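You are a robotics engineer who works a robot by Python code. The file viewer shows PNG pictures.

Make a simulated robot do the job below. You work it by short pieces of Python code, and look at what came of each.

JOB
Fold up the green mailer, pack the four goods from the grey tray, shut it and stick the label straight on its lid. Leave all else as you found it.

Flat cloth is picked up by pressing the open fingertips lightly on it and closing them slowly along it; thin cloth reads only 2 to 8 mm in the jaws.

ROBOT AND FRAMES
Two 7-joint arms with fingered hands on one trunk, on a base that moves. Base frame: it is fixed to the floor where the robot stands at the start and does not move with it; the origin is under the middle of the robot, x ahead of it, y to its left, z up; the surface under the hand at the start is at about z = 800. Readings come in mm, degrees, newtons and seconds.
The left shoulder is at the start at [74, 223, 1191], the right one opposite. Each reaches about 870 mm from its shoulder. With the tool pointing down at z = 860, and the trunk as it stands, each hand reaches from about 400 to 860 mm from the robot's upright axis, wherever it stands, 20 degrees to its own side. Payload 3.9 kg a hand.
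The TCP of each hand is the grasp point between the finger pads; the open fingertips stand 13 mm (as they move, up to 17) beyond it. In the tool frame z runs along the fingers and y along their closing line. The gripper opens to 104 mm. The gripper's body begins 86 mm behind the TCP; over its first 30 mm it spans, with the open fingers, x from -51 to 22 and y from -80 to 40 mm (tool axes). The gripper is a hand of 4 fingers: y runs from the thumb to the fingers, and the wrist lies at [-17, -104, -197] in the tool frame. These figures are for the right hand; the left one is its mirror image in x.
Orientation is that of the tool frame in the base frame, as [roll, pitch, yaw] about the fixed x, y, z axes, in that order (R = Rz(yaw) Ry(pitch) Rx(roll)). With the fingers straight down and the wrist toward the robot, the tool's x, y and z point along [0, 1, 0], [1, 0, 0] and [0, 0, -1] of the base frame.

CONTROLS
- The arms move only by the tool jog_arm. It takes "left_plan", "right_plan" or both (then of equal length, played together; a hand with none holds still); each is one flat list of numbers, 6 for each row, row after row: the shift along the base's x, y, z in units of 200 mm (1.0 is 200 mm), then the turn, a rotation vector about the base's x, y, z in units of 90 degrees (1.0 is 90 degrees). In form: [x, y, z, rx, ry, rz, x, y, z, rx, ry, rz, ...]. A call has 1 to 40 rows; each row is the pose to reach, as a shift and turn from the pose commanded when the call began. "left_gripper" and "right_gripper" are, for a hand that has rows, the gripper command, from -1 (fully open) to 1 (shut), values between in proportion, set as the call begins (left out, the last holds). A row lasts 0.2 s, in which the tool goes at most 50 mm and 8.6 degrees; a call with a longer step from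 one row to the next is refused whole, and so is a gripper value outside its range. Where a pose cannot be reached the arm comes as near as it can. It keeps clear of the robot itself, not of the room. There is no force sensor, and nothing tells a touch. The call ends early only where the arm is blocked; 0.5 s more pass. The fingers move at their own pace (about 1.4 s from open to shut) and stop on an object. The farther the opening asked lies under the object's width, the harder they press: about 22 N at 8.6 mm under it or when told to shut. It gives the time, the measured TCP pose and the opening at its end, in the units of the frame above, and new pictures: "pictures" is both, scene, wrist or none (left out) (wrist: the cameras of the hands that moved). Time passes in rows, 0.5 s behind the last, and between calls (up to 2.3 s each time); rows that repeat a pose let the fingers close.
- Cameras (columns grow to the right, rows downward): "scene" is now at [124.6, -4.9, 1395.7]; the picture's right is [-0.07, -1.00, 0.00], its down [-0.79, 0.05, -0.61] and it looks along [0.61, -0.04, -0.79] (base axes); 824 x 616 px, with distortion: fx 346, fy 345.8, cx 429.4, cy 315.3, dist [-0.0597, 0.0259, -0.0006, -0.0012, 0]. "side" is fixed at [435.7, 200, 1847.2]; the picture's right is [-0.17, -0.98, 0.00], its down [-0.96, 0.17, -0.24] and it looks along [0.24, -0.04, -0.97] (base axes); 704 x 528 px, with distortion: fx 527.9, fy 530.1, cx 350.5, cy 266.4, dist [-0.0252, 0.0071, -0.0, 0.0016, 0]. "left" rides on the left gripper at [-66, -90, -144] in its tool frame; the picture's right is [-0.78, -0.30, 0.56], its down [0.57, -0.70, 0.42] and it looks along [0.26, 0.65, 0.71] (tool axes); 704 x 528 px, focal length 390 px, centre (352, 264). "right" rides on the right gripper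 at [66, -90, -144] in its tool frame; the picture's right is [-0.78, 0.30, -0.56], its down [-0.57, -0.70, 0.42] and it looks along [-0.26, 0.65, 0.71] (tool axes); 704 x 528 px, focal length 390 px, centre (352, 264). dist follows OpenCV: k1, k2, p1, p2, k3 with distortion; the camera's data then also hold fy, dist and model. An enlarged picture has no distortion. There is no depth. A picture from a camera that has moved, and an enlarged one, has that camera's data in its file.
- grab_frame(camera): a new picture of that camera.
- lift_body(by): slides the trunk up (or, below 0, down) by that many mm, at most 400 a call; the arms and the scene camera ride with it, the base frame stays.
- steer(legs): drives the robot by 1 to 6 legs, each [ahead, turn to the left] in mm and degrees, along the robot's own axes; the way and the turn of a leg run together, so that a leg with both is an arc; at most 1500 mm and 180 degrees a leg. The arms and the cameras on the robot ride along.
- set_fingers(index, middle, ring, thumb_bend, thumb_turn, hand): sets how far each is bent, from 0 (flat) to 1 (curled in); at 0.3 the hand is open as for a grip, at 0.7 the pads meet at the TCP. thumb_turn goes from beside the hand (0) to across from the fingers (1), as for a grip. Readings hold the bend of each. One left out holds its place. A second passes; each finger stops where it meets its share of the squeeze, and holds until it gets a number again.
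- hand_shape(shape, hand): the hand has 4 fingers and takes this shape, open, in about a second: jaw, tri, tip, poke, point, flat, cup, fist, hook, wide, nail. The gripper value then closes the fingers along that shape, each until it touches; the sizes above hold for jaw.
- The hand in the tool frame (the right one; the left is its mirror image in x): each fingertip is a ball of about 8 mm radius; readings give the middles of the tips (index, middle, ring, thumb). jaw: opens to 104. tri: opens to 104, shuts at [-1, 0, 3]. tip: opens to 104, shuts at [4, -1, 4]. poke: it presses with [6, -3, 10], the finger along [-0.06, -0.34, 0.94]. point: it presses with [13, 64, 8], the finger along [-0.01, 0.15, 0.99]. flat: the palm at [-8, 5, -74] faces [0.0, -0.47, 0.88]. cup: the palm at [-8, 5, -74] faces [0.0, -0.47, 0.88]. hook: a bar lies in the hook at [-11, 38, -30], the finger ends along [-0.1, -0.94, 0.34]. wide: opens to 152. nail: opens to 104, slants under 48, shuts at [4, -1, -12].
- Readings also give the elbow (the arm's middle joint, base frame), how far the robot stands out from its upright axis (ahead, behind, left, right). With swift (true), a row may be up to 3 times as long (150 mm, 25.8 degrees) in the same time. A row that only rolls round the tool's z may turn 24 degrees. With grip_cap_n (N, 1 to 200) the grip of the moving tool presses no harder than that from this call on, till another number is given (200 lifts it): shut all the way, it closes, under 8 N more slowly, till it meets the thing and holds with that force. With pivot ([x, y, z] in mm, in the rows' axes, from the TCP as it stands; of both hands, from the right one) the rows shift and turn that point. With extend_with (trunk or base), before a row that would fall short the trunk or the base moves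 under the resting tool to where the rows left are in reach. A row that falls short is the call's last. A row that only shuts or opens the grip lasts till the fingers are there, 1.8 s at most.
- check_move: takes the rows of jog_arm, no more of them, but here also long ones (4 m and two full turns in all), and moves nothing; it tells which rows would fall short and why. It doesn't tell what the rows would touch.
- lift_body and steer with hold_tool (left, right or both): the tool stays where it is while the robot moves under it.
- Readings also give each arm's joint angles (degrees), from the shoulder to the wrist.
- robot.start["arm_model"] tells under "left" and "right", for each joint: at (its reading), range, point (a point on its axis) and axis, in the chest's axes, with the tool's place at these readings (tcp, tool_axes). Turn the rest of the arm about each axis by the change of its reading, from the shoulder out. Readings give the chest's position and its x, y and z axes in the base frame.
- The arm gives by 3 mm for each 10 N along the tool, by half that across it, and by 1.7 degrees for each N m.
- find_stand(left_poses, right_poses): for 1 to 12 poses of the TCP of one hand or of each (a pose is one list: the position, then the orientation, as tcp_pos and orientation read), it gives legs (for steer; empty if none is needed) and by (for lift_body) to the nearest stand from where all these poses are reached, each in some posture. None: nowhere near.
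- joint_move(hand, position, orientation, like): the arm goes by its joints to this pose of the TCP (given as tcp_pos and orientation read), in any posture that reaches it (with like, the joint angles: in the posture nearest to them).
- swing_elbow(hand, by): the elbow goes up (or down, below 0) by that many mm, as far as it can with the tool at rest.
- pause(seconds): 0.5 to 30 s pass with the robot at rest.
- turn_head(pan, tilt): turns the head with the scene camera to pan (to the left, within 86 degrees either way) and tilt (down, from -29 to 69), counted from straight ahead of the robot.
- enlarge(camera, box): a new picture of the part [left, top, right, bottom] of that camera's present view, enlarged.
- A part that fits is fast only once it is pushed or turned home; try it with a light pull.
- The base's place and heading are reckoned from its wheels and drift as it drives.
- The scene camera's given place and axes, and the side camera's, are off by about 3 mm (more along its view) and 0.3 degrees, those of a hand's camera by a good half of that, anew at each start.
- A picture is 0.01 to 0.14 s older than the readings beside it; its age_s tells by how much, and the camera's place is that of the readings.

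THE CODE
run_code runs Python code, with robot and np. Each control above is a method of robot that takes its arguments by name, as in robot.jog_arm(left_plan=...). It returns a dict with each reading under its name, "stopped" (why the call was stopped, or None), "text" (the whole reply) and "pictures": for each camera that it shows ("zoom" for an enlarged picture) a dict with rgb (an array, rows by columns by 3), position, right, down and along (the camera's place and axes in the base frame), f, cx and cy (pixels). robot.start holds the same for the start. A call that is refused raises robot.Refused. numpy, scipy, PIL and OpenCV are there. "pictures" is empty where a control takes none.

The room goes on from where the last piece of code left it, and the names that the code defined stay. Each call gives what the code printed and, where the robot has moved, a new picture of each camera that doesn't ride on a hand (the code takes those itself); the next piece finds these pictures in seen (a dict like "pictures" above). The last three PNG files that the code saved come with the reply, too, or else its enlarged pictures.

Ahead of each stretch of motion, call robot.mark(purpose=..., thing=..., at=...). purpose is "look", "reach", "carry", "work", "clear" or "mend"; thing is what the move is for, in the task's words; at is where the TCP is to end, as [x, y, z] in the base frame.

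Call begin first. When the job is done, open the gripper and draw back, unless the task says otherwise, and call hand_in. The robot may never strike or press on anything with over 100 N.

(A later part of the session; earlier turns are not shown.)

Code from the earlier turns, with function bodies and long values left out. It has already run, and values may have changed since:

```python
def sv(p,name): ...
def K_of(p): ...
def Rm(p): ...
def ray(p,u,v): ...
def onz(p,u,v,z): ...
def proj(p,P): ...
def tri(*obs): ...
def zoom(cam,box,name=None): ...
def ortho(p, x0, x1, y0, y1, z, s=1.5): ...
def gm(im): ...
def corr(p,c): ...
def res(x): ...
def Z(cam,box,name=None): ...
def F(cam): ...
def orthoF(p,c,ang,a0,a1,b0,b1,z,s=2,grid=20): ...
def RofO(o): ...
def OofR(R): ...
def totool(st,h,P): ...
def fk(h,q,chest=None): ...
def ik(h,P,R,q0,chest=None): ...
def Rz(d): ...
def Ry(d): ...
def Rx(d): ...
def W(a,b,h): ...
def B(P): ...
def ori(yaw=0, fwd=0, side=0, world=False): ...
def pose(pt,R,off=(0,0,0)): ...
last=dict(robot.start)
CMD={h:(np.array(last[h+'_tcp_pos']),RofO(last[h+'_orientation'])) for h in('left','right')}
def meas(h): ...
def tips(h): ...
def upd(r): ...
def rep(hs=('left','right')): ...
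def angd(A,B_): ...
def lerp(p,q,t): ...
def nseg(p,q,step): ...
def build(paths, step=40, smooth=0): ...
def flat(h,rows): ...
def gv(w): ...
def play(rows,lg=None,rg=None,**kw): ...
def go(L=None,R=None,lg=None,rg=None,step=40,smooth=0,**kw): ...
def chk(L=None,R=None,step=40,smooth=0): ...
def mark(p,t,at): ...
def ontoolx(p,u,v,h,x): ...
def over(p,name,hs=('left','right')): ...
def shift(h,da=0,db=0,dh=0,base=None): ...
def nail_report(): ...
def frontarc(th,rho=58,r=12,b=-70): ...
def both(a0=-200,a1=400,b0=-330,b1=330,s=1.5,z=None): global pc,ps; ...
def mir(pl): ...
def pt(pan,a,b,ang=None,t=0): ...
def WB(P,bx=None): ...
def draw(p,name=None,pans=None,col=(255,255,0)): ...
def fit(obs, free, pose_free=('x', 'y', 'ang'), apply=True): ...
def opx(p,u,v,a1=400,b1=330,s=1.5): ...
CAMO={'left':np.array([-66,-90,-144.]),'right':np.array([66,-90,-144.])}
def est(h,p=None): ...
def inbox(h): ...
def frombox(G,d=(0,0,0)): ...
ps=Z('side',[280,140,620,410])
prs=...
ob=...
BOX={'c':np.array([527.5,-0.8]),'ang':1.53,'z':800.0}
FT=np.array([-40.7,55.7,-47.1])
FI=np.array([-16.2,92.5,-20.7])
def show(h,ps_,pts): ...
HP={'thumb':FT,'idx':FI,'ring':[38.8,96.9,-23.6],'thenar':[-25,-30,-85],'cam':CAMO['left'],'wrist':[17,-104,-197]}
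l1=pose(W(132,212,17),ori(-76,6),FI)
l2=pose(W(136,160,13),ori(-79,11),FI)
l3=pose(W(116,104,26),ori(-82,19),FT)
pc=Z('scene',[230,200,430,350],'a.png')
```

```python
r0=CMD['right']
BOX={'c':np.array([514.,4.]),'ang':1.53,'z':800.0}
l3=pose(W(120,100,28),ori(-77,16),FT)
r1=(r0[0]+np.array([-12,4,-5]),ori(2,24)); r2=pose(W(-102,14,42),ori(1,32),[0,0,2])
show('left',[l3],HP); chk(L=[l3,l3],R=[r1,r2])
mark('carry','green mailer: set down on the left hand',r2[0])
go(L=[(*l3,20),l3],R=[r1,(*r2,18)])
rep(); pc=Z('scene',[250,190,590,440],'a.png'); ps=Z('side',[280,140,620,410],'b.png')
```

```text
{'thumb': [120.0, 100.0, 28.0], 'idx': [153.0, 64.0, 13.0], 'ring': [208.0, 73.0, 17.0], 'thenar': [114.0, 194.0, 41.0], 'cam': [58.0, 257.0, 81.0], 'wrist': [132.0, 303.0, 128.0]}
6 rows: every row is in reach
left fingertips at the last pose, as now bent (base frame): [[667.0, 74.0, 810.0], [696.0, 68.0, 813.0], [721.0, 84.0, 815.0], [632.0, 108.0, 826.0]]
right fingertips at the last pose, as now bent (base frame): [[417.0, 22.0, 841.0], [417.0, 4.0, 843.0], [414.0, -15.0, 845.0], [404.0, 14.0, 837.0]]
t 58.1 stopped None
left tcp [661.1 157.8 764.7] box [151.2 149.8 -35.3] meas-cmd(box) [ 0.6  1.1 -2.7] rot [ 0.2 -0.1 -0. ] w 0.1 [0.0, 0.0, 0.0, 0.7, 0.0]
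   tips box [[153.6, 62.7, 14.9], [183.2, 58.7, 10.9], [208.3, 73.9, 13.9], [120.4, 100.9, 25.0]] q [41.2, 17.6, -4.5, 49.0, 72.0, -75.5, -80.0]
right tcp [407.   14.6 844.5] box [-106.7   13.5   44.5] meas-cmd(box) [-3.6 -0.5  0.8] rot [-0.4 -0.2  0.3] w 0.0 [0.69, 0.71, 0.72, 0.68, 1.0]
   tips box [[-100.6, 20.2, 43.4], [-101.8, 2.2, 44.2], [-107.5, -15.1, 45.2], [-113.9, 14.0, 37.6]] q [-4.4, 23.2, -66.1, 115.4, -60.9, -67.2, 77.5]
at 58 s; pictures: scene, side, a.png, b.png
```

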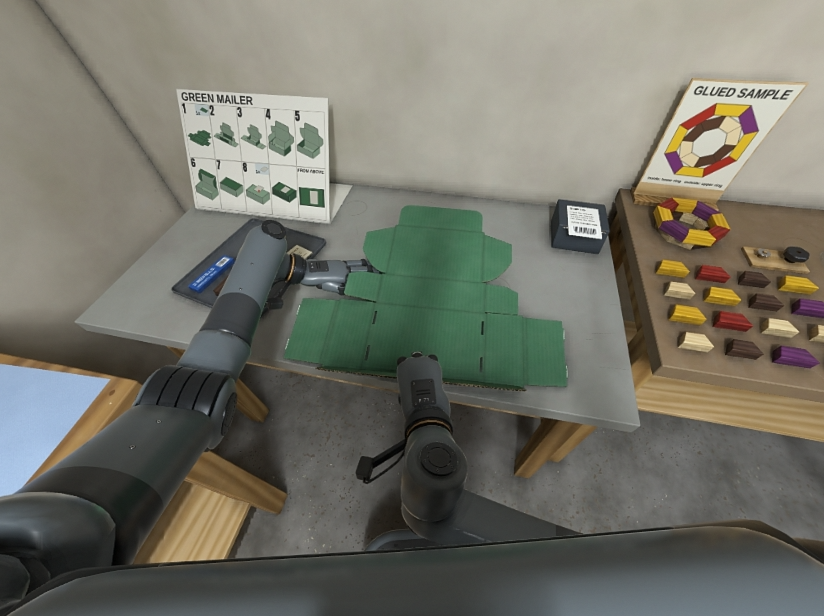

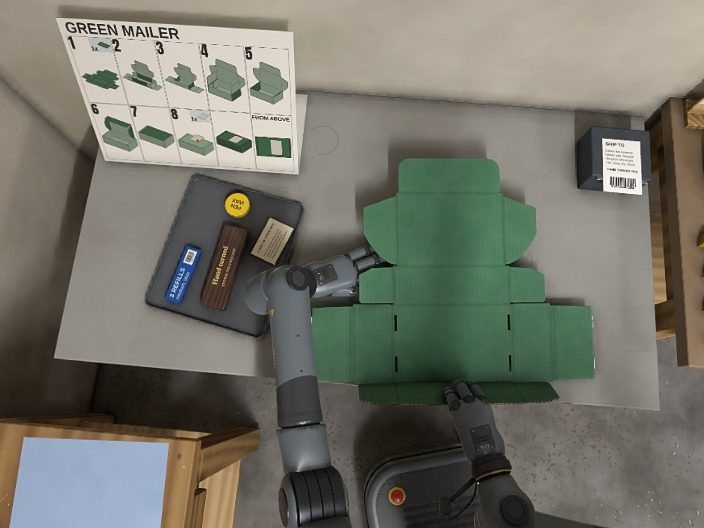

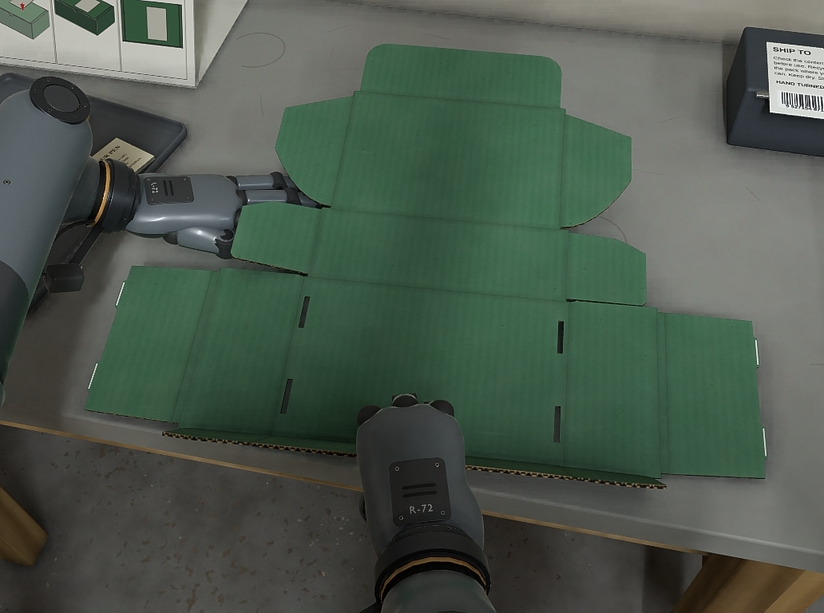

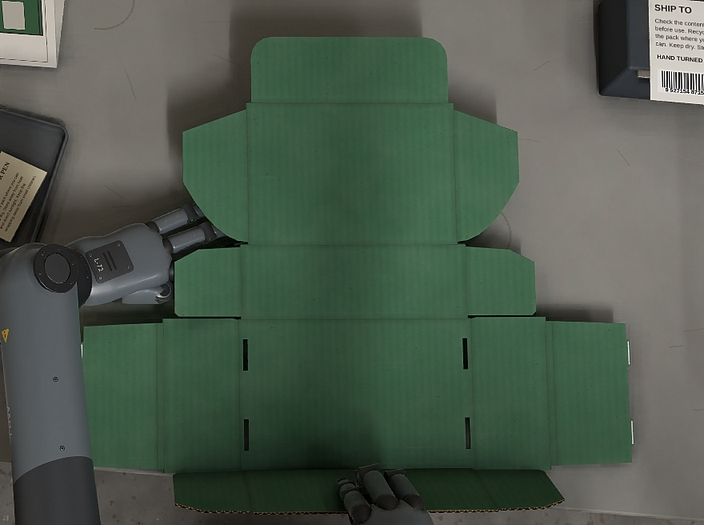

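```python
prs={'iL front':(None,(85,410),'iL',-69.5,273),'iL far':((84,326),(131,266),'iL',69.5,273),'iR far':((627,323),(753,321),'iR',69.5,-273),'iR front':((632,462),(765,478),'iR',-69.5,-273),
'earL tip':((174,261),(241,209),'eBL',133,185),'earR tip':((534,261),(646,252),'eBR',133,-185),'wingL far':((183,131),(285,108),'wL',266,172),'wingR far':((518,131),(631,137),'wR',266,-172),
'lidL':((247,102),(354,91),'lid',295.5,106.5),'lidR':((453,103),(566,108),'lid',295.5,-106.5),'s1':((245,354),(304,311),'base',39.5,111),'s2':((246,434),(286,396),'base',-39.5,111),'s3':((465,353),(561,337),'base',39.5,-111),'s4':((467,433),(557,424),'base',-39.5,-111),
'fe':((565,503),(667,486),'eFR',-133,-185),'fe2':((174,502),(162,433),'eFL',-133,185)}
ob=[]
for k,(a,b,*m) in prs.items():
    if a: ob+=[(ps,*a,*m)]
    ob+=[(pc,*b,*m)]
fit(ob,['back','lid','eBL','front'],('x','y','z','ang','pitch','roll'))
print(BOX); BZ=BOX['z']; BOX['z']=800.; rep()
```

```text
fit [502.1 -14.2] {'ang': np.float64(-9.8), 'z': np.float64(817.64), 'pitch': np.float64(9.49), 'roll': np.float64(0.83)} {'back': np.float64(-3.5), 'lid': np.float64(3.7), 'eBL': np.float64(10.5), 'front': np.float64(66.4)} rms 1.2
{'c': array([502.13366753, -14.21406051]), 'ang': np.float64(-9.802338869897316), 'z': np.float64(817.6434091184993), 'pitch': np.float64(9.494064732560101), 'roll': np.float64(0.8286557847526084)}
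t 58.1 stopped None
left tcp [661.1 157.8 764.7] box [127.4 196.6 -35.3] meas-cmd(box) [ 0.4  1.2 -2.7] rot [ 0.2 -0.1 -0. ] w 0.1 [0.0, 0.0, 0.0, 0.7, 0.0]
   tips box [[146.9, 111.6, 14.9], [176.6, 113.5, 10.9], [198.3, 133.3, 13.9], [106.9, 142.6, 25.0]] q [41.2, 17.6, -4.5, 49.0, 72.0, -75.5, -80.0]
right tcp [407.   14.6 844.5] box [-98.7  12.2  44.5] meas-cmd(box) [-3.4 -1.2  0.8] rot [-0.4 -0.2  0.3] w 0.0 [0.69, 0.71, 0.72, 0.68, 1.0]
   tips box [[-94.0, 20.0, 43.4], [-91.7, 2.1, 44.2], [-93.9, -15.9, 45.2], [-105.9, 11.4, 37.6]] q [-4.4, 23.2, -66.1, 115.4, -60.9, -67.2, 77.5]
at 58 s; pictures: none, as the robot has not moved
```

```python
r1=(CMD['right'][0]+np.array([-3,-47,-2]),CMD['right'][1]); l1=(CMD['left'][0]+np.array([-19,-12,1]),CMD['left'][1])
chk(L=[l1],R=[r1])
mark('carry','green mailer: square it on the table',r1[0])
go(L=[l1],R=[r1],step=13)
pc=Z('scene',[250,190,590,440],'a.png'); ps=Z('side',[280,140,620,410],'b.png')
```

```text
2 rows: every row is in reach
left fingertips at the last pose, as now bent (base frame): [[647.0, 59.0, 817.0], [677.0, 56.0, 814.0], [702.0, 72.0, 816.0], [613.0, 96.0, 827.0]]
right fingertips at the last pose, as now bent (base frame): [[415.0, -25.0, 840.0], [413.0, -43.0, 841.0], [408.0, -61.0, 842.0], [401.0, -32.0, 835.0]]
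at 59 s; pictures: scene, side, a.png, b.png
```

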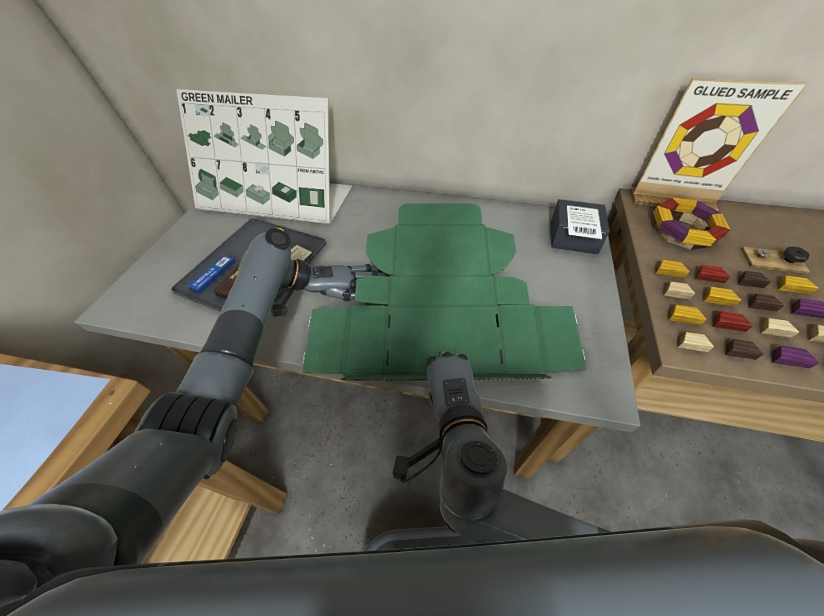

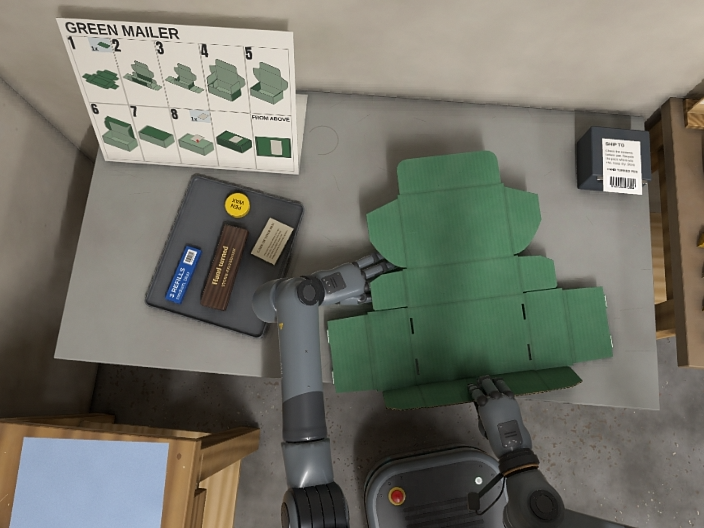

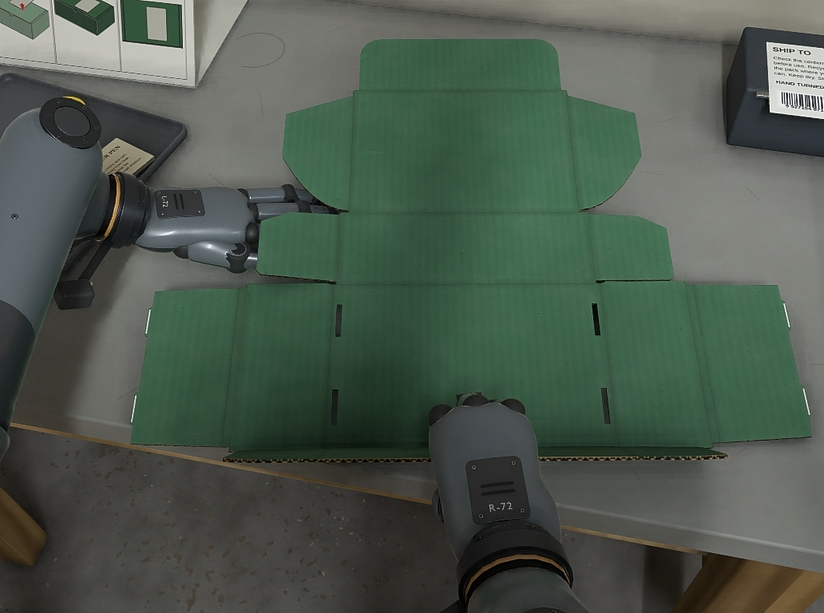

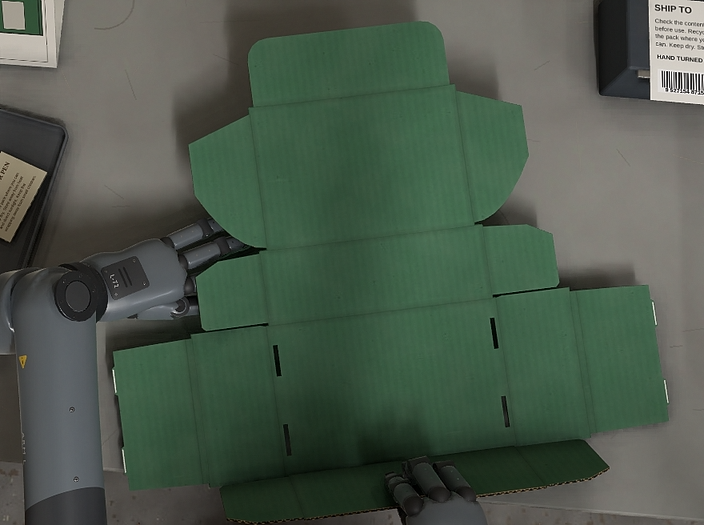

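```python
def fit2(prs,free,pf=('x','y','ang'),apply=True):
    ob=[]
    for a,b,*m in prs:
        if a: ob+=[(ps,*a,*m)]
        if b: ob+=[(pc,*b,*m)]
    fit(ob,free,pf,apply)
BOX['z']=BZ
fit2([((129,489),(131,443),'iL',-69.5,273),((114,352),(155,292),'iL',69.5,273),((649,285),(777,286),'iR',69.5,-273),((668,421),(811,436),'iR',-69.5,-273),
((196,277),(260,225),'eBL',133,185),((552,234),(666,228),'eBR',133,-185),((189,144),(286,114),'wL',266,172),((521,105),(636,113),'wR',266,-172),((249,108),(353,91),'lid',295.5,106.5),((455,84),(568,91),'lid',295.5,-106.5),
((277,360),(339,320),'base',39.5,111),((287,440),(334,406),'base',-39.5,111),((493,333),(596,319),'base',39.5,-111),((505,411),(605,406),'base',-39.5,-111),((609,469),(727,456),'eFR',-133,-185),((222,510),(223,459),'eFL',-133,185)],['back','lid','eBL','front'],('x','y','z','ang','pitch','roll'))
BZ=BOX['z']; BOX['z']=800.; rep()
def tedge(b):  # a of the table's edge at b
    p0=B([408.4,0,800]);p1=B([477,260,800]); return p0[0]+(b-p0[1])*(p1[0]-p0[0])/(p1[1]-p0[1])
print([round(tedge(b)) for b in(-273,0,117,200,255,273)])
```

```text
fit [503.9 -50.1] {'ang': np.float64(-3.06), 'z': np.float64(816.02), 'pitch': np.float64(11.45), 'roll': np.float64(0.05)} {'back': np.float64(-3.9), 'lid': np.float64(4.2), 'eBL': np.float64(8.3), 'front': np.float64(69.4)} rms 1.8
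t 59.5 stopped None
left tcp [642.6 146.4 766. ] box [128.  203.7 -34. ] meas-cmd(box) [ 1.   1.8 -2.4] rot [ 0.5 -0.2 -0. ] w 96.2 [0.0, 0.0, 0.0, 0.7, 0.0]
   tips box [[137.4, 116.8, 15.9], [167.1, 115.3, 11.9], [191.0, 132.4, 15.0], [101.2, 152.2, 26.1]] q [35.1, 16.9, -5.1, 59.7, 70.1, -75.9, -75.0]
right tcp [407.3 -31.6 842.9] box [-97.5  13.3  42.9] meas-cmd(box) [-0.3  0.2  1.2] rot [-0.5 -0.1  0.4] w 0.0 [0.7, 0.71, 0.72, 0.69, 1.0]
   tips box [[-92.6, 20.9, 41.4], [-91.5, 3.0, 40.9], [-93.3, -15.5, 43.5], [-104.0, 12.8, 34.7]] q [-7.1, 32.2, -62.9, 121.1, -59.3, -63.8, 79.9]
[-164, -107, -83, -66, -55, -51]
at 59 s; pictures: none, as the robot has not moved
```

```python
r1=shift('right',-16,0,-1); l1=shift('left',-11,-3,1)
mark('carry','green mailer: square it on the table',r1[0])
go(L=[l1],R=[r1],step=10)
BOX['c']=BOX['c']+np.array([-15.5,0]); BOX['pitch']=0; BOX['roll']=0
p2=pose(W(-66,30,14),ori(0,0))
mark('reach','green mailer: floor panel',p2[0])
upd(robot.hand_shape(shape='wide',hand='right'))
print(last['right_fingertips'],last['right_bend']); rep(['right'])
sv(F('right'),'a.png')
```

```text
[[14.3, 79.9, -12.6], [-11.3, 80.8, -10.8], [-36.7, 79.7, -13.7], [-0.1, -77.2, -8.2]] [0.16, 0.17, 0.15, 0.0, 0.96]
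t 61.3 stopped None
right tcp [392.7 -30.9 840.3] box [-96.6  14.1  40.3] meas-cmd(box) [ 1.1  0.1 -0.4] rot [-0.1 -0.  -0.1] w 143.3 [0.16, 0.17, 0.15, 0.0, 0.96]
   tips box [[-37.2, 34.2, 93.3], [-33.0, 8.9, 92.3], [-33.1, -16.6, 94.2], [-166.1, 7.3, 6.3]] q [-9.2, 32.6, -64.1, 121.6, -62.1, -64.3, 81.7]
at 61 s; pictures: scene, side, a.png
```

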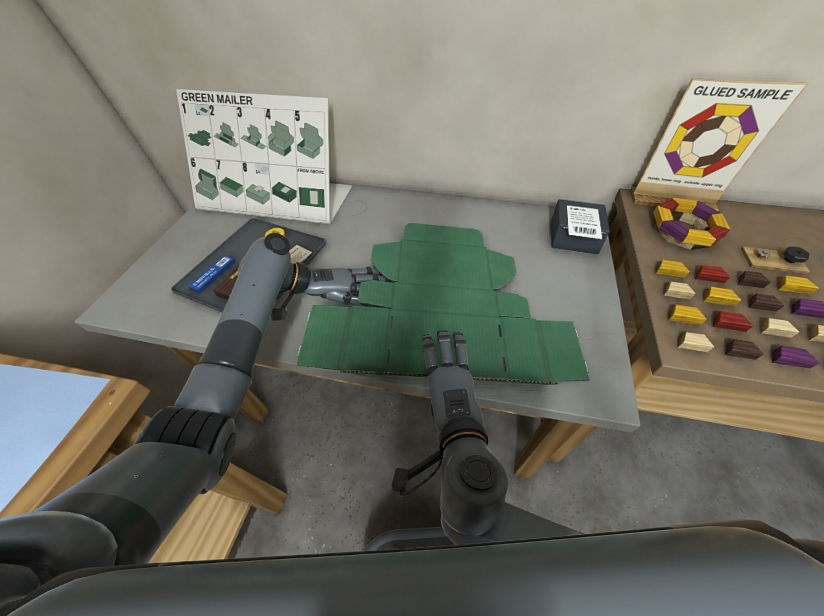

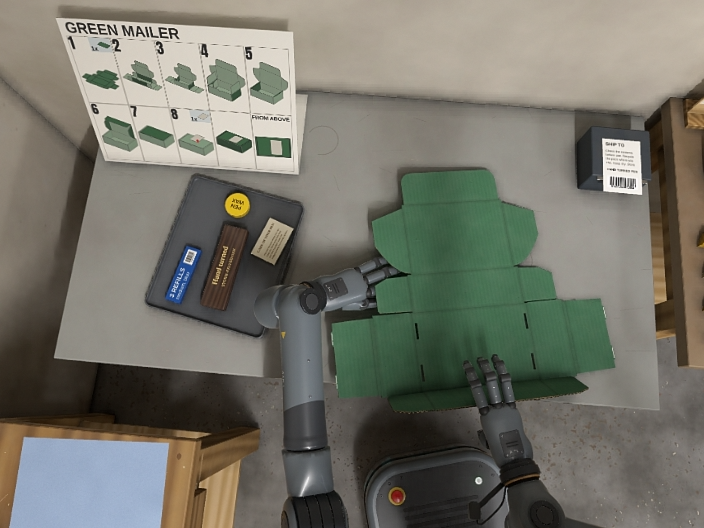

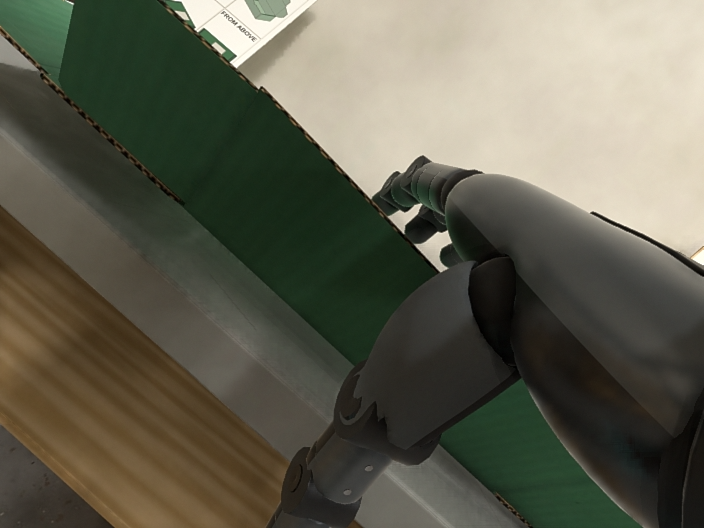

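```python
pc=Z('scene',[270,200,610,420],'a.png'); ps=Z('side',[300,150,640,430],'b.png'); print(robot.grab_frame(camera='right')['text'])
```

```text
taken
at 61 s; pictures: a.png, b.png
```

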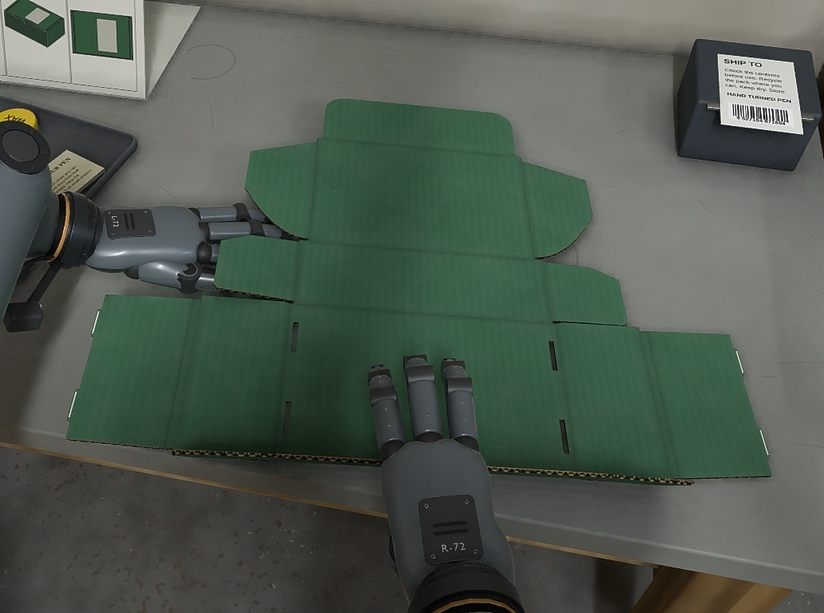

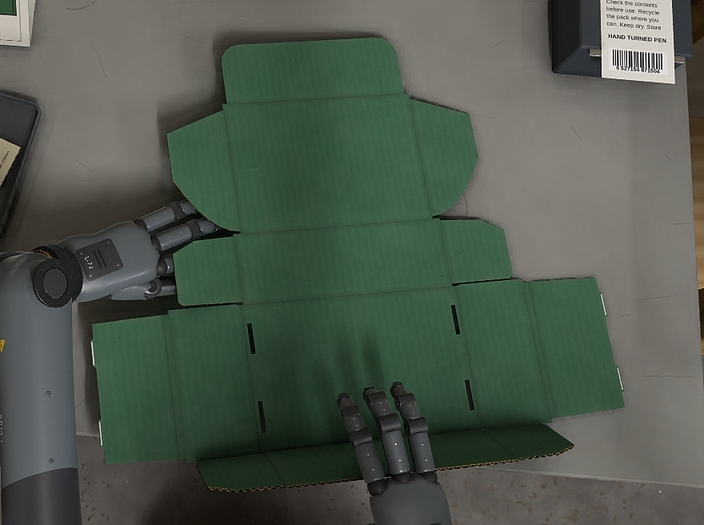

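```python
fit2([((105,462),(67,438),'iL',-69.5,273),((92,324),(105,295),'iL',69.5,273),((595,277),(731,335),'iR',69.5,-273),((624,407),(772,476),'iR',-69.5,-273),
((174,253),(220,242),'eBL',133,185),((504,228),(619,279),'eBR',133,-185),((167,133),(250,151),'wL',266,172),((470,114),(586,181),'wR',266,-172),((222,103),(317,138),'lid',295.5,106.5),((407,91),(521,155),'lid',295.5,-106.5),
((252,338),(294,337),'base',39.5,111),((262,416),(287,418),'base',-39.5,111),((456,319),(553,355),'base',39.5,-111),((469,395),(564,436),'base',-39.5,-111),((574,446),(694,483),'eFR',-133,-185),((196,465),None,'eFL',-81,185)],['back','lid','eBL','front'],('x','y','z','ang','pitch','roll'))
BZ=BOX['z']; BOX['z']=800.; rep(); print([round(tedge(b)) for b in(-273,0,117,200,255,273)])
```

```text
fit [488.5 -54.8] {'ang': np.float64(-4.04), 'z': np.float64(824.69), 'pitch': np.float64(0.61), 'roll': np.float64(5.87)} {'back': np.float64(-4.6), 'lid': np.float64(4.6), 'eBL': np.float64(8.9), 'front': np.float64(62.3)} rms 1.8
t 61.3 stopped None
left tcp [631.2 142.7 769. ] box [128.4 207.1 -31. ] meas-cmd(box) [ 0.8  0.5 -0.4] rot [ 0.5 -0.2 -0. ] w 0.0 [0.01, 0.0, 0.0, 0.7, 0.0]
   tips box [[139.1, 122.5, 14.1], [169.1, 119.4, 14.9], [192.6, 136.9, 18.0], [102.5, 155.2, 29.1]] q [31.8, 16.9, -5.1, 65.2, 69.4, -76.5, -72.8]
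right tcp [392.7 -30.9 840.3] box [-97.3  17.1  40.3] meas-cmd(box) [ 1.1  0.1 -0.4] rot [-0.1 -0.  -0.1] w 143.3 [0.16, 0.17, 0.15, 0.0, 0.96]
   tips box [[-38.2, 38.3, 93.3], [-33.6, 13.0, 92.3], [-33.2, -12.5, 94.2], [-166.6, 9.2, 6.3]] q [-9.2, 32.6, -64.1, 121.6, -62.1, -64.3, 81.7]
[-145, -93, -71, -55, -45, -41]
at 61 s; pictures: none, as the robot has not moved
```

```python
BOX['pitch']=0; BOX['roll']=0
WM=np.array([-11.3,84,-13.])
p1=pose(W(8,28,52),ori(0,6),WM); p2=pose(W(15,30,30),ori(0,0),WM); p3=pose(W(15,30,4),ori(0,0),WM)
chk(R=[p1,p2,p3])
mark('work','green mailer: hold the floor panel',p3[0])
go(R=[p1,(*p2,15),(*p3,9)])
rep(); print(last['right_fingertips']); est('right')
pc=Z('scene',[270,190,610,420],'a.png'); sv(F('right'),'b.png'); sv(F('left'),'c.png')
```

```text
6 rows: every row is in reach
right fingertips at the last pose, as now bent (base frame): [[505.0, 0.0, 805.0], [504.0, -26.0, 803.0], [504.0, -52.0, 807.0], [341.0, -3.0, 804.0]]
t 63.5 stopped None
left tcp [630.6 144.4 762.1] box [127.7 208.7 -37.9] meas-cmd(box) [ 0.1  2.2 -7.3] rot [0.1 0.1 0.3] w 0.0 [0.0, 0.0, 0.0, 0.7, 0.01]
   tips box [[140.1, 122.1, 14.1], [169.0, 121.6, 8.4], [192.5, 139.2, 11.3], [104.9, 156.1, 22.7]] q [32.2, 16.8, -5.0, 63.5, 69.7, -76.3, -73.7]
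right tcp [423.2  -8.  804.8] box [-68.5  42.1   4.8] meas-cmd(box) [ 0.5  0.8 13.8] rot [-0.2 -4.4 -0.3] w 151.8 [0.13, 0.13, 0.13, 0.0, 0.96]
   tips box [[14.5, 56.4, 27.0], [18.1, 30.9, 29.8], [13.0, 3.7, 28.0], [-154.1, 42.2, 11.9]] q [0.2, 14.2, -55.9, 115.6, -27.9, -83.5, 60.7]
[[14.7, 84.4, -15.7], [-10.8, 88.3, -18.3], [-38.0, 83.2, -16.9], [-0.3, -84.8, -13.6]]
right minus cmd: read [ 0.5  0.8 13.8] fk [ 1.8  0.9 13.5] cam [ 1.7  0.5 13.7]
at 63 s; pictures: scene, side, a.png, b.png, c.png
```

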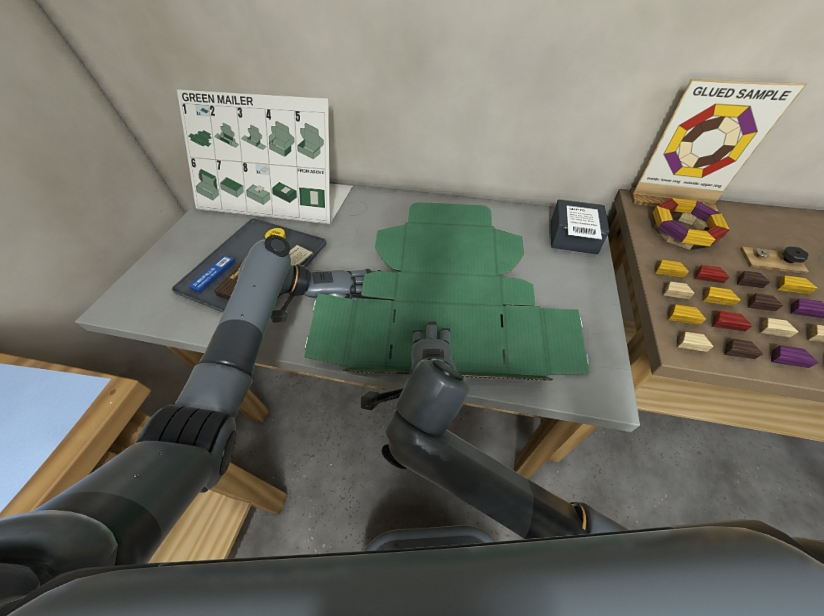

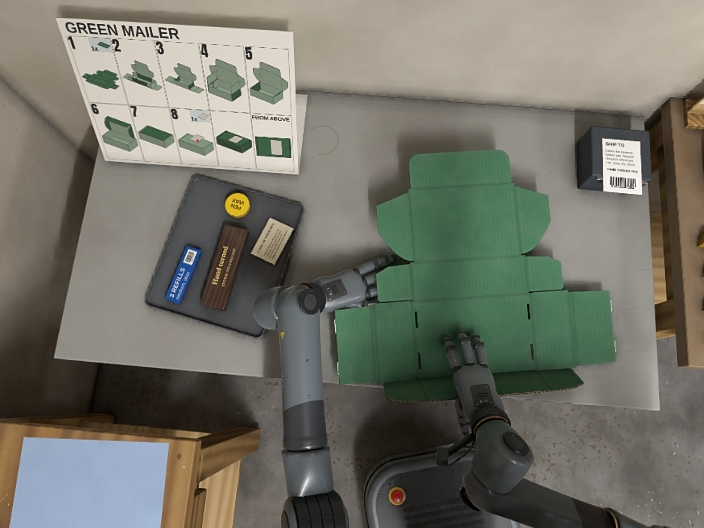

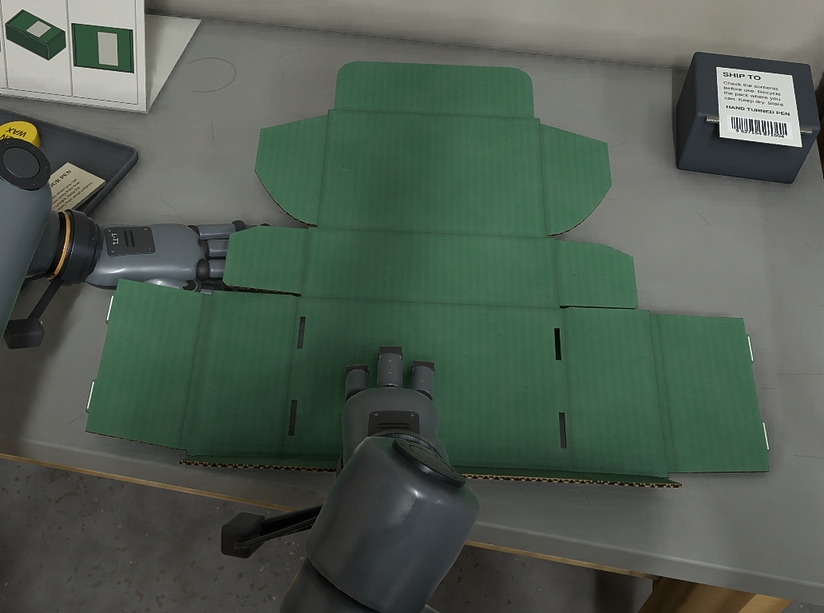

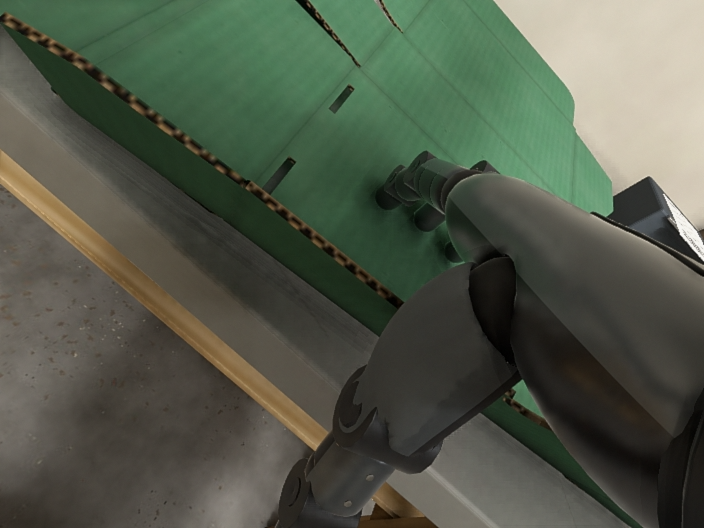

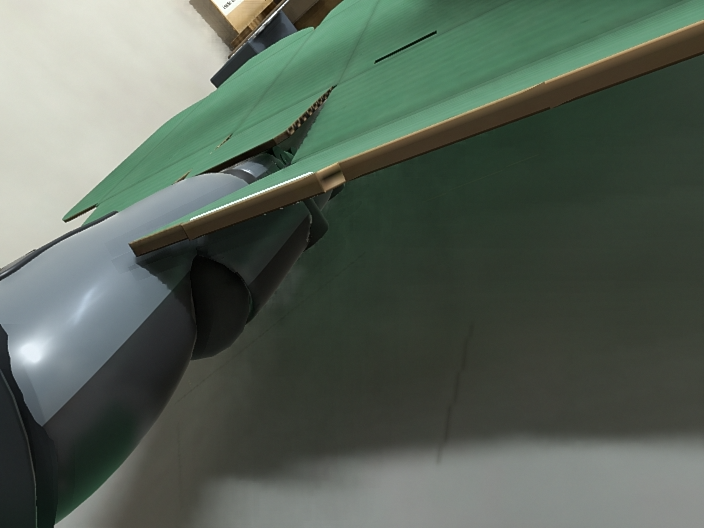

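```python
Z('left',[170,40,400,230],'a.png'); ps=Z('side',[300,140,640,420],'b.png'); Z('scene',[290,255,410,345],'c.png')
```

```text
at 63 s; pictures: a.png, b.png, c.png
```

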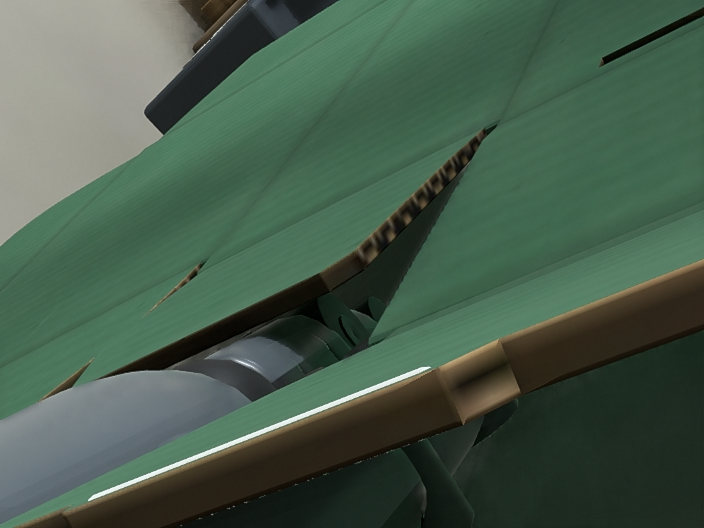

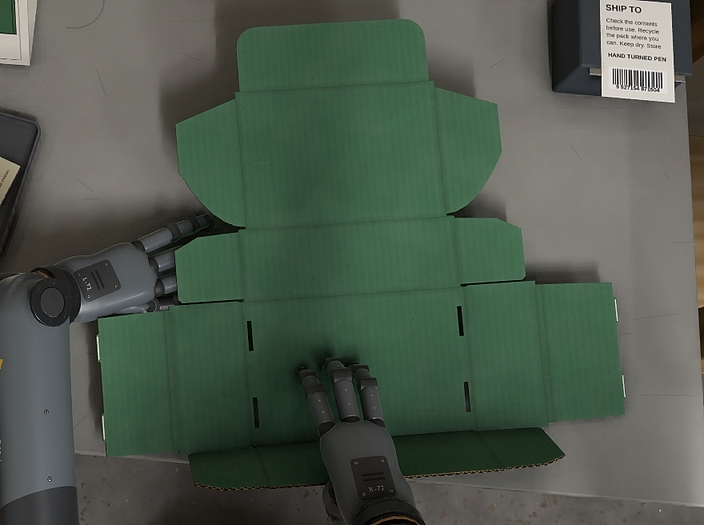

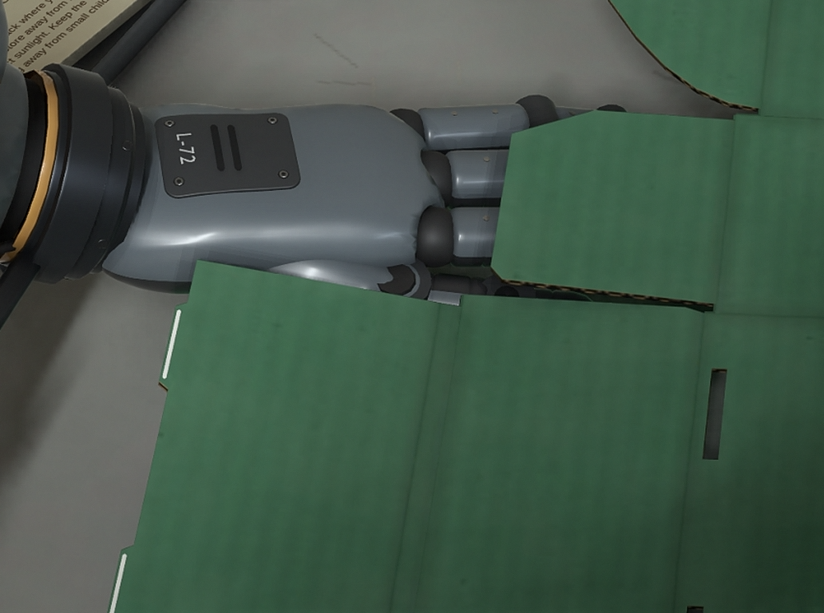

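```python
fit2([((623,415),(769,471),'iR',-69.5,-273),((610,282),(744,318),'iR',69.5,-273),((250,335),(301,332),'base',39.5,111),((256,412),(292,417),'base',-39.5,111),((460,321),(557,344),'base',39.5,-111),((467,396),(563,430),'base',-39.5,-111),
((235,92),(329,110),'lid',295.5,106.5),((434,81),(540,118),'lid',295.5,-106.5),((177,252),(228,236),'eBL',133,185),((97,318),(118,280),'iL',69.5,273),((170,306),(206,292),'oL',76,193)],['back','eBL','oL','iL'],('x','y','z','ang','pitch','roll'))
BOX['z']=800.;BOX['pitch']=0; BOX['roll']=0
print(B(tips('left')).round(0))
l1=pose(W(121,152,27),ori(-84,15),FT); show('left',[CMD['left'],l1],HP)
r1=shift('right',0,0,9); r2=shift('right',0,0,-8)
chk(L=[l1])
```

```text
fit [507.7 -58. ] {'ang': np.float64(-6.01), 'z': np.float64(819.61), 'pitch': np.float64(10.63), 'roll': np.float64(0.84)} {'back': np.float64(-4.6), 'eBL': np.float64(8.0), 'oL': np.float64(2.3), 'iL': np.float64(17.6)} rms 1.8
[[116. 128.  14.]
 [145. 128.   8.]
 [168. 147.  11.]
 [ 80. 161.  23.]]
{'thumb': [77.0, 160.0, 30.0], 'idx': [115.0, 128.0, 15.0], 'ring': [168.0, 144.0, 19.0], 'thenar': [59.0, 252.0, 43.0], 'cam': [-5.0, 307.0, 83.0], 'wrist': [63.0, 362.0, 130.0]}
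{'thumb': [121.0, 152.0, 27.0], 'idx': [150.0, 112.0, 11.0], 'ring': [205.0, 115.0, 15.0], 'thenar': [127.0, 246.0, 41.0], 'cam': [79.0, 314.0, 83.0], 'wrist': [158.0, 350.0, 130.0]}
2 rows: left hand would fall short: row 2 (row 2: the arm is stretched; short by 22.0 mm and 5.0 degrees; the last pose is in reach with the trunk moved by -100.0 mm; with extend_with the robot looks for a place from which the rows are in reach)
left fingertips at the last pose, as now bent (base frame): [[669.0, 36.0, 816.0], [697.0, 27.0, 811.0], [725.0, 36.0, 814.0], [647.0, 81.0, 825.0]]
at 63 s; pictures: scene, side
```

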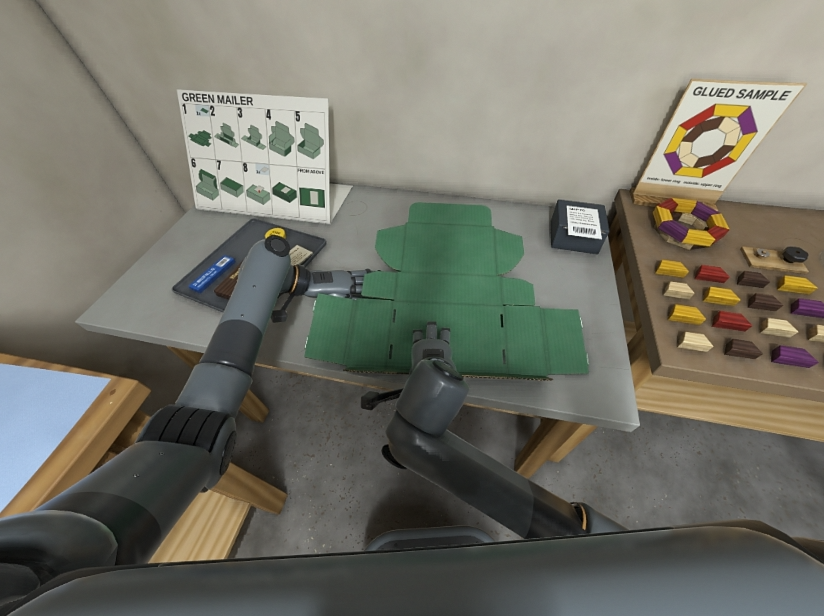

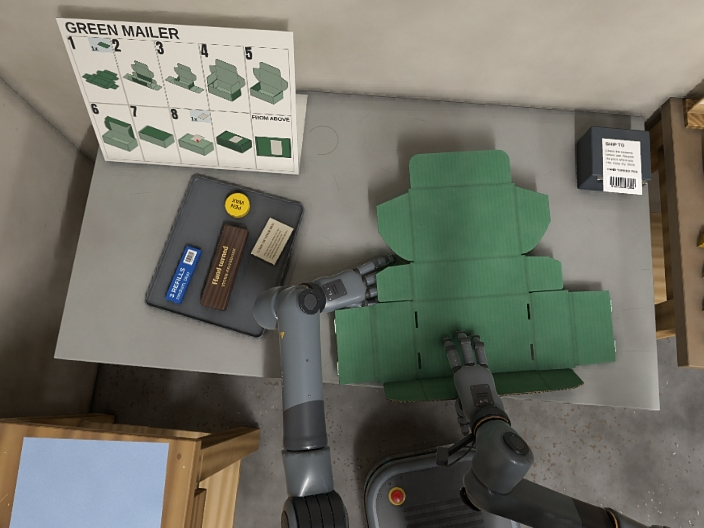

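```python
BOX['c']=BOX['c']+np.array([1.3,0])
l1=pose(W(119,152,27),ori(-76,14),FT); l2=pose(W(121,100,28),ori(-77,15),FT)
show('left',[l1,l2],HP)
r1=shift('right',0,0,10); r2=shift('right',0,0,-8)
chk(L=[l1,l2])
mark('mend','green mailer: back wall',l1[0])
go(L=[CMD['left'],(*l1,16),l1],R=[(*r1,10),r1,(*r2,7)])
rep(); est('right')
pc=Z('scene',[270,160,610,420],'a.png'); sv(F('left'),'c.png'); ps=Z('side',[300,140,640,420],'b.png')
```

```text
{'thumb': [119.0, 152.0, 27.0], 'idx': [153.0, 117.0, 10.0], 'ring': [207.0, 127.0, 14.0], 'thenar': [112.0, 245.0, 43.0], 'cam': [55.0, 306.0, 86.0], 'wrist': [129.0, 351.0, 134.0]}
{'thumb': [121.0, 100.0, 28.0], 'idx': [154.0, 64.0, 12.0], 'ring': [209.0, 73.0, 16.0], 'thenar': [115.0, 194.0, 42.0], 'cam': [59.0, 256.0, 84.0], 'wrist': [134.0, 301.0, 131.0]}
4 rows: left hand would fall short: row 2, 4 (row 2: the arm is stretched; short by 5.0 mm and 1.0 degrees; the last pose is in reach with the trunk moved by -150.0 mm; with extend_with the robot looks for a place from which the rows are in reach)
left fingertips at the last pose, as now bent (base frame): [[670.0, -12.0, 817.0], [699.0, -18.0, 812.0], [725.0, -6.0, 815.0], [642.0, 29.0, 826.0]]
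t 65.0 stopped None
left tcp [675.1 131.5 764.6] box [145.4 205.9 -35.4] meas-cmd(box) [-2.8  2.6 -3.2] rot [-0.1 -0.   0.4] w 96.0 [0.02, 0.01, 0.0, 0.32, 0.0]
   tips box [[151.1, 118.5, 8.6], [180.1, 114.3, 7.9], [204.9, 130.1, 11.1], [115.6, 153.5, 23.7]] q [58.4, 17.2, -20.2, 22.1, 87.7, -72.6, -92.1]
right tcp [423.2  -9.7 802.3] box [-90.4  39.    2.3] meas-cmd(box) [ 0.7 -0.8 19.3] rot [-0.3 -0.4  0.1] w 150.8 [0.14, 0.18, 0.13, 0.0, 0.96]
   tips box [[-7.5, 57.3, 16.7], [-9.7, 31.8, 14.3], [-5.9, 4.2, 20.0], [-175.2, 35.7, 15.3]] q [1.0, 13.0, -54.3, 115.8, -23.9, -86.4, 57.9]
right minus cmd: read [ 0.7 -0.8 19.3] fk [ 0.3 -1.2 20. ] cam [ 0.6 -0.9 18.3]
at 66 s; pictures: scene, side, a.png, c.png, b.png
```

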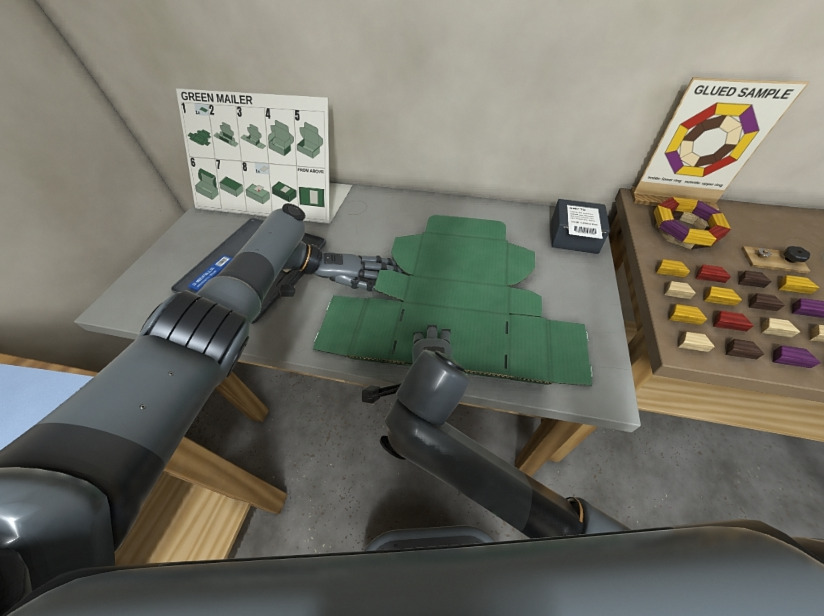

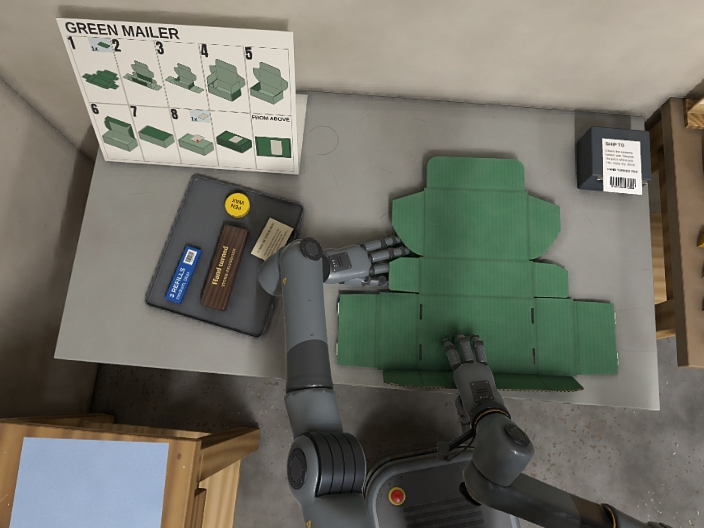

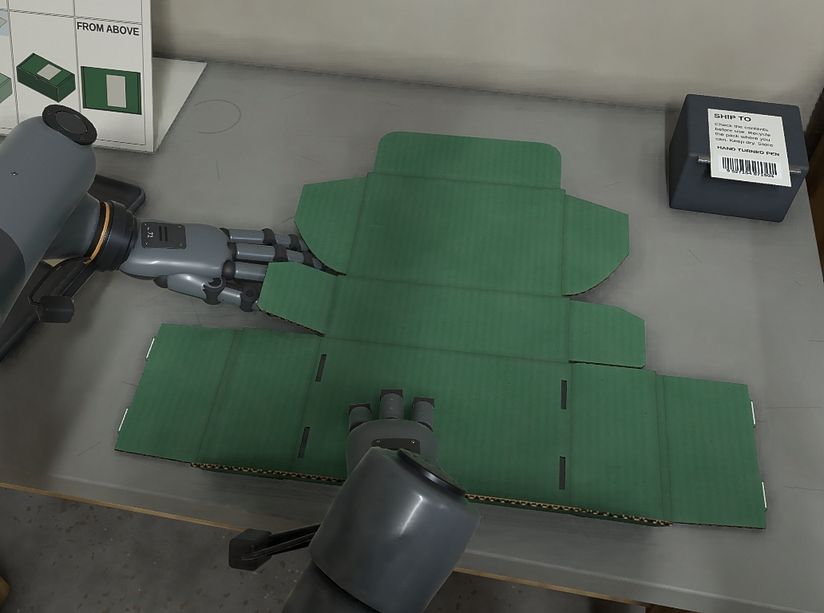

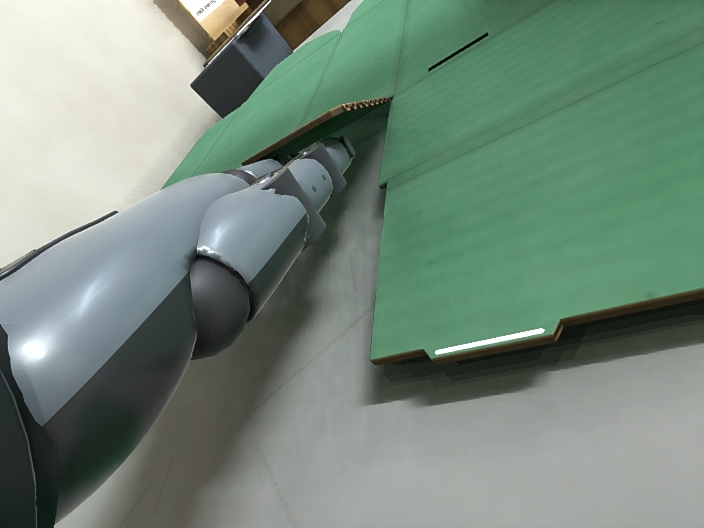

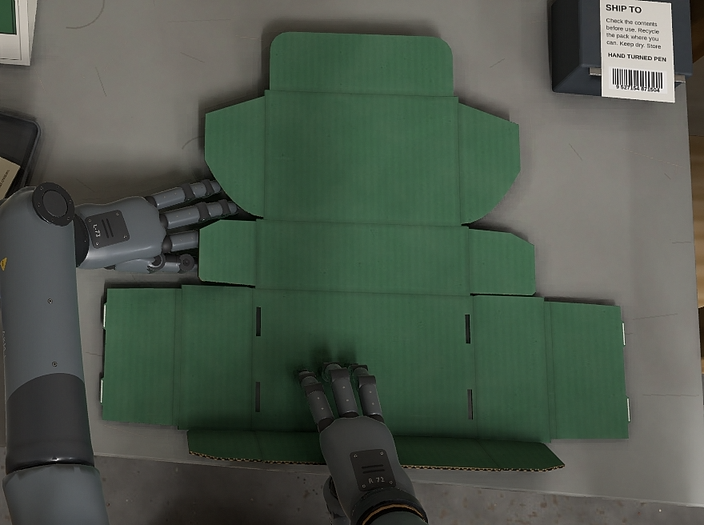

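```python
fit2([((628,439),(765,528),'iR',-69.5,-273),((621,305),(748,385),'iR',69.5,-273),((258,321),(321,367),'base',39.5,111),((258,397),(303,442),'base',-39.5,111),((468,329),(564,394),'base',39.5,-111),((470,404),(562,472),'base',-39.5,-111),
((264,89),(367,172),'lid',295.5,106.5),((459,96),(565,189),'lid',295.5,-106.5),((199,229),(268,263),'eBL',133,185),((107,288),(161,323),'iL',69.5,273),((182,285),(235,329),'oL',76,193),((565,468),(672,522),'eFR',-133,-185)],['back','eBL','oL','iL','front'],('x','y','z','ang','pitch','roll'))
BOX['z']=800.;BOX['pitch']=0; BOX['roll']=0
print(B(tips('left')).round(0))
WM=np.array([-11,85,-15.])
r1=shift('right',0,0,26); r2=pose(W(10,40,19),ori(3,-15),WM); r3=pose(W(10,40,2),ori(3,-15),WM)
chk(R=[r1,r2,r3])
mark('mend','green mailer: hold the floor panel',r3[0])
go(R=[(*r1,26),r2,(*r3,6)])
rep(); est('right'); print(last['right_fingertips'])
pc=Z('scene',[270,160,610,420],'a.png'); sv(F('right'),'c.png'); ps=Z('side',[300,140,640,420],'b.png')
```

```text
fit [511.5 -65.7] {'ang': np.float64(-11.83), 'z': np.float64(806.81), 'pitch': np.float64(3.1), 'roll': np.float64(-0.73)} {'back': np.float64(-1.0), 'eBL': np.float64(26.6), 'oL': np.float64(0.9), 'iL': np.float64(0.2), 'front': np.float64(65.6)} rms 2.2
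[[134. 140.   9.]
 [164. 139.   8.]
 [187. 157.  11.]
 [ 95. 171.  24.]]
4 rows: every row is in reach
right fingertips at the last pose, as now bent (base frame): [[532.0, -3.0, 820.0], [529.0, -29.0, 818.0], [525.0, -54.0, 823.0], [370.0, 7.0, 863.0]]
t 67.6 stopped None
left tcp [674.9 131.9 764.8] box [119.5 226.9 -35.2] meas-cmd(box) [-3.3  2.7 -3. ] rot [-0.2 -0.   0.6] w 96.0 [0.01, 0.0, 0.0, 0.7, 0.0]
   tips box [[133.7, 141.2, 12.2], [163.6, 139.6, 8.3], [186.6, 157.8, 11.4], [96.0, 172.6, 23.8]] q [58.5, 17.2, -20.0, 21.8, 87.6, -72.5, -92.2]
right tcp [445.6  -4.2 829.4] box [-77.1  46.7  29.4] meas-cmd(box) [-0.6  0.2 19.9] rot [-0.2 -0.1  0.1] w 151.5 [0.14, 0.15, 0.13, 0.0, 0.96]
   tips box [[6.3, 66.3, 21.3], [7.8, 40.4, 20.3], [9.6, 13.3, 24.5], [-155.4, 42.2, 64.3]] q [16.3, 11.3, -48.2, 112.2, 0.1, -103.2, 61.7]
right minus cmd: read [-0.6  0.2 19.9] fk [ 0.1 -0.4 17.9] cam [ 0.6 -0.5 19.2]
[[15.1, 83.6, -13.9], [-10.8, 83.9, -12.9], [-38.0, 83.2, -16.9], [-0.3, -84.8, -13.6]]
at 68 s; pictures: scene, side, a.png, c.png, b.png
```

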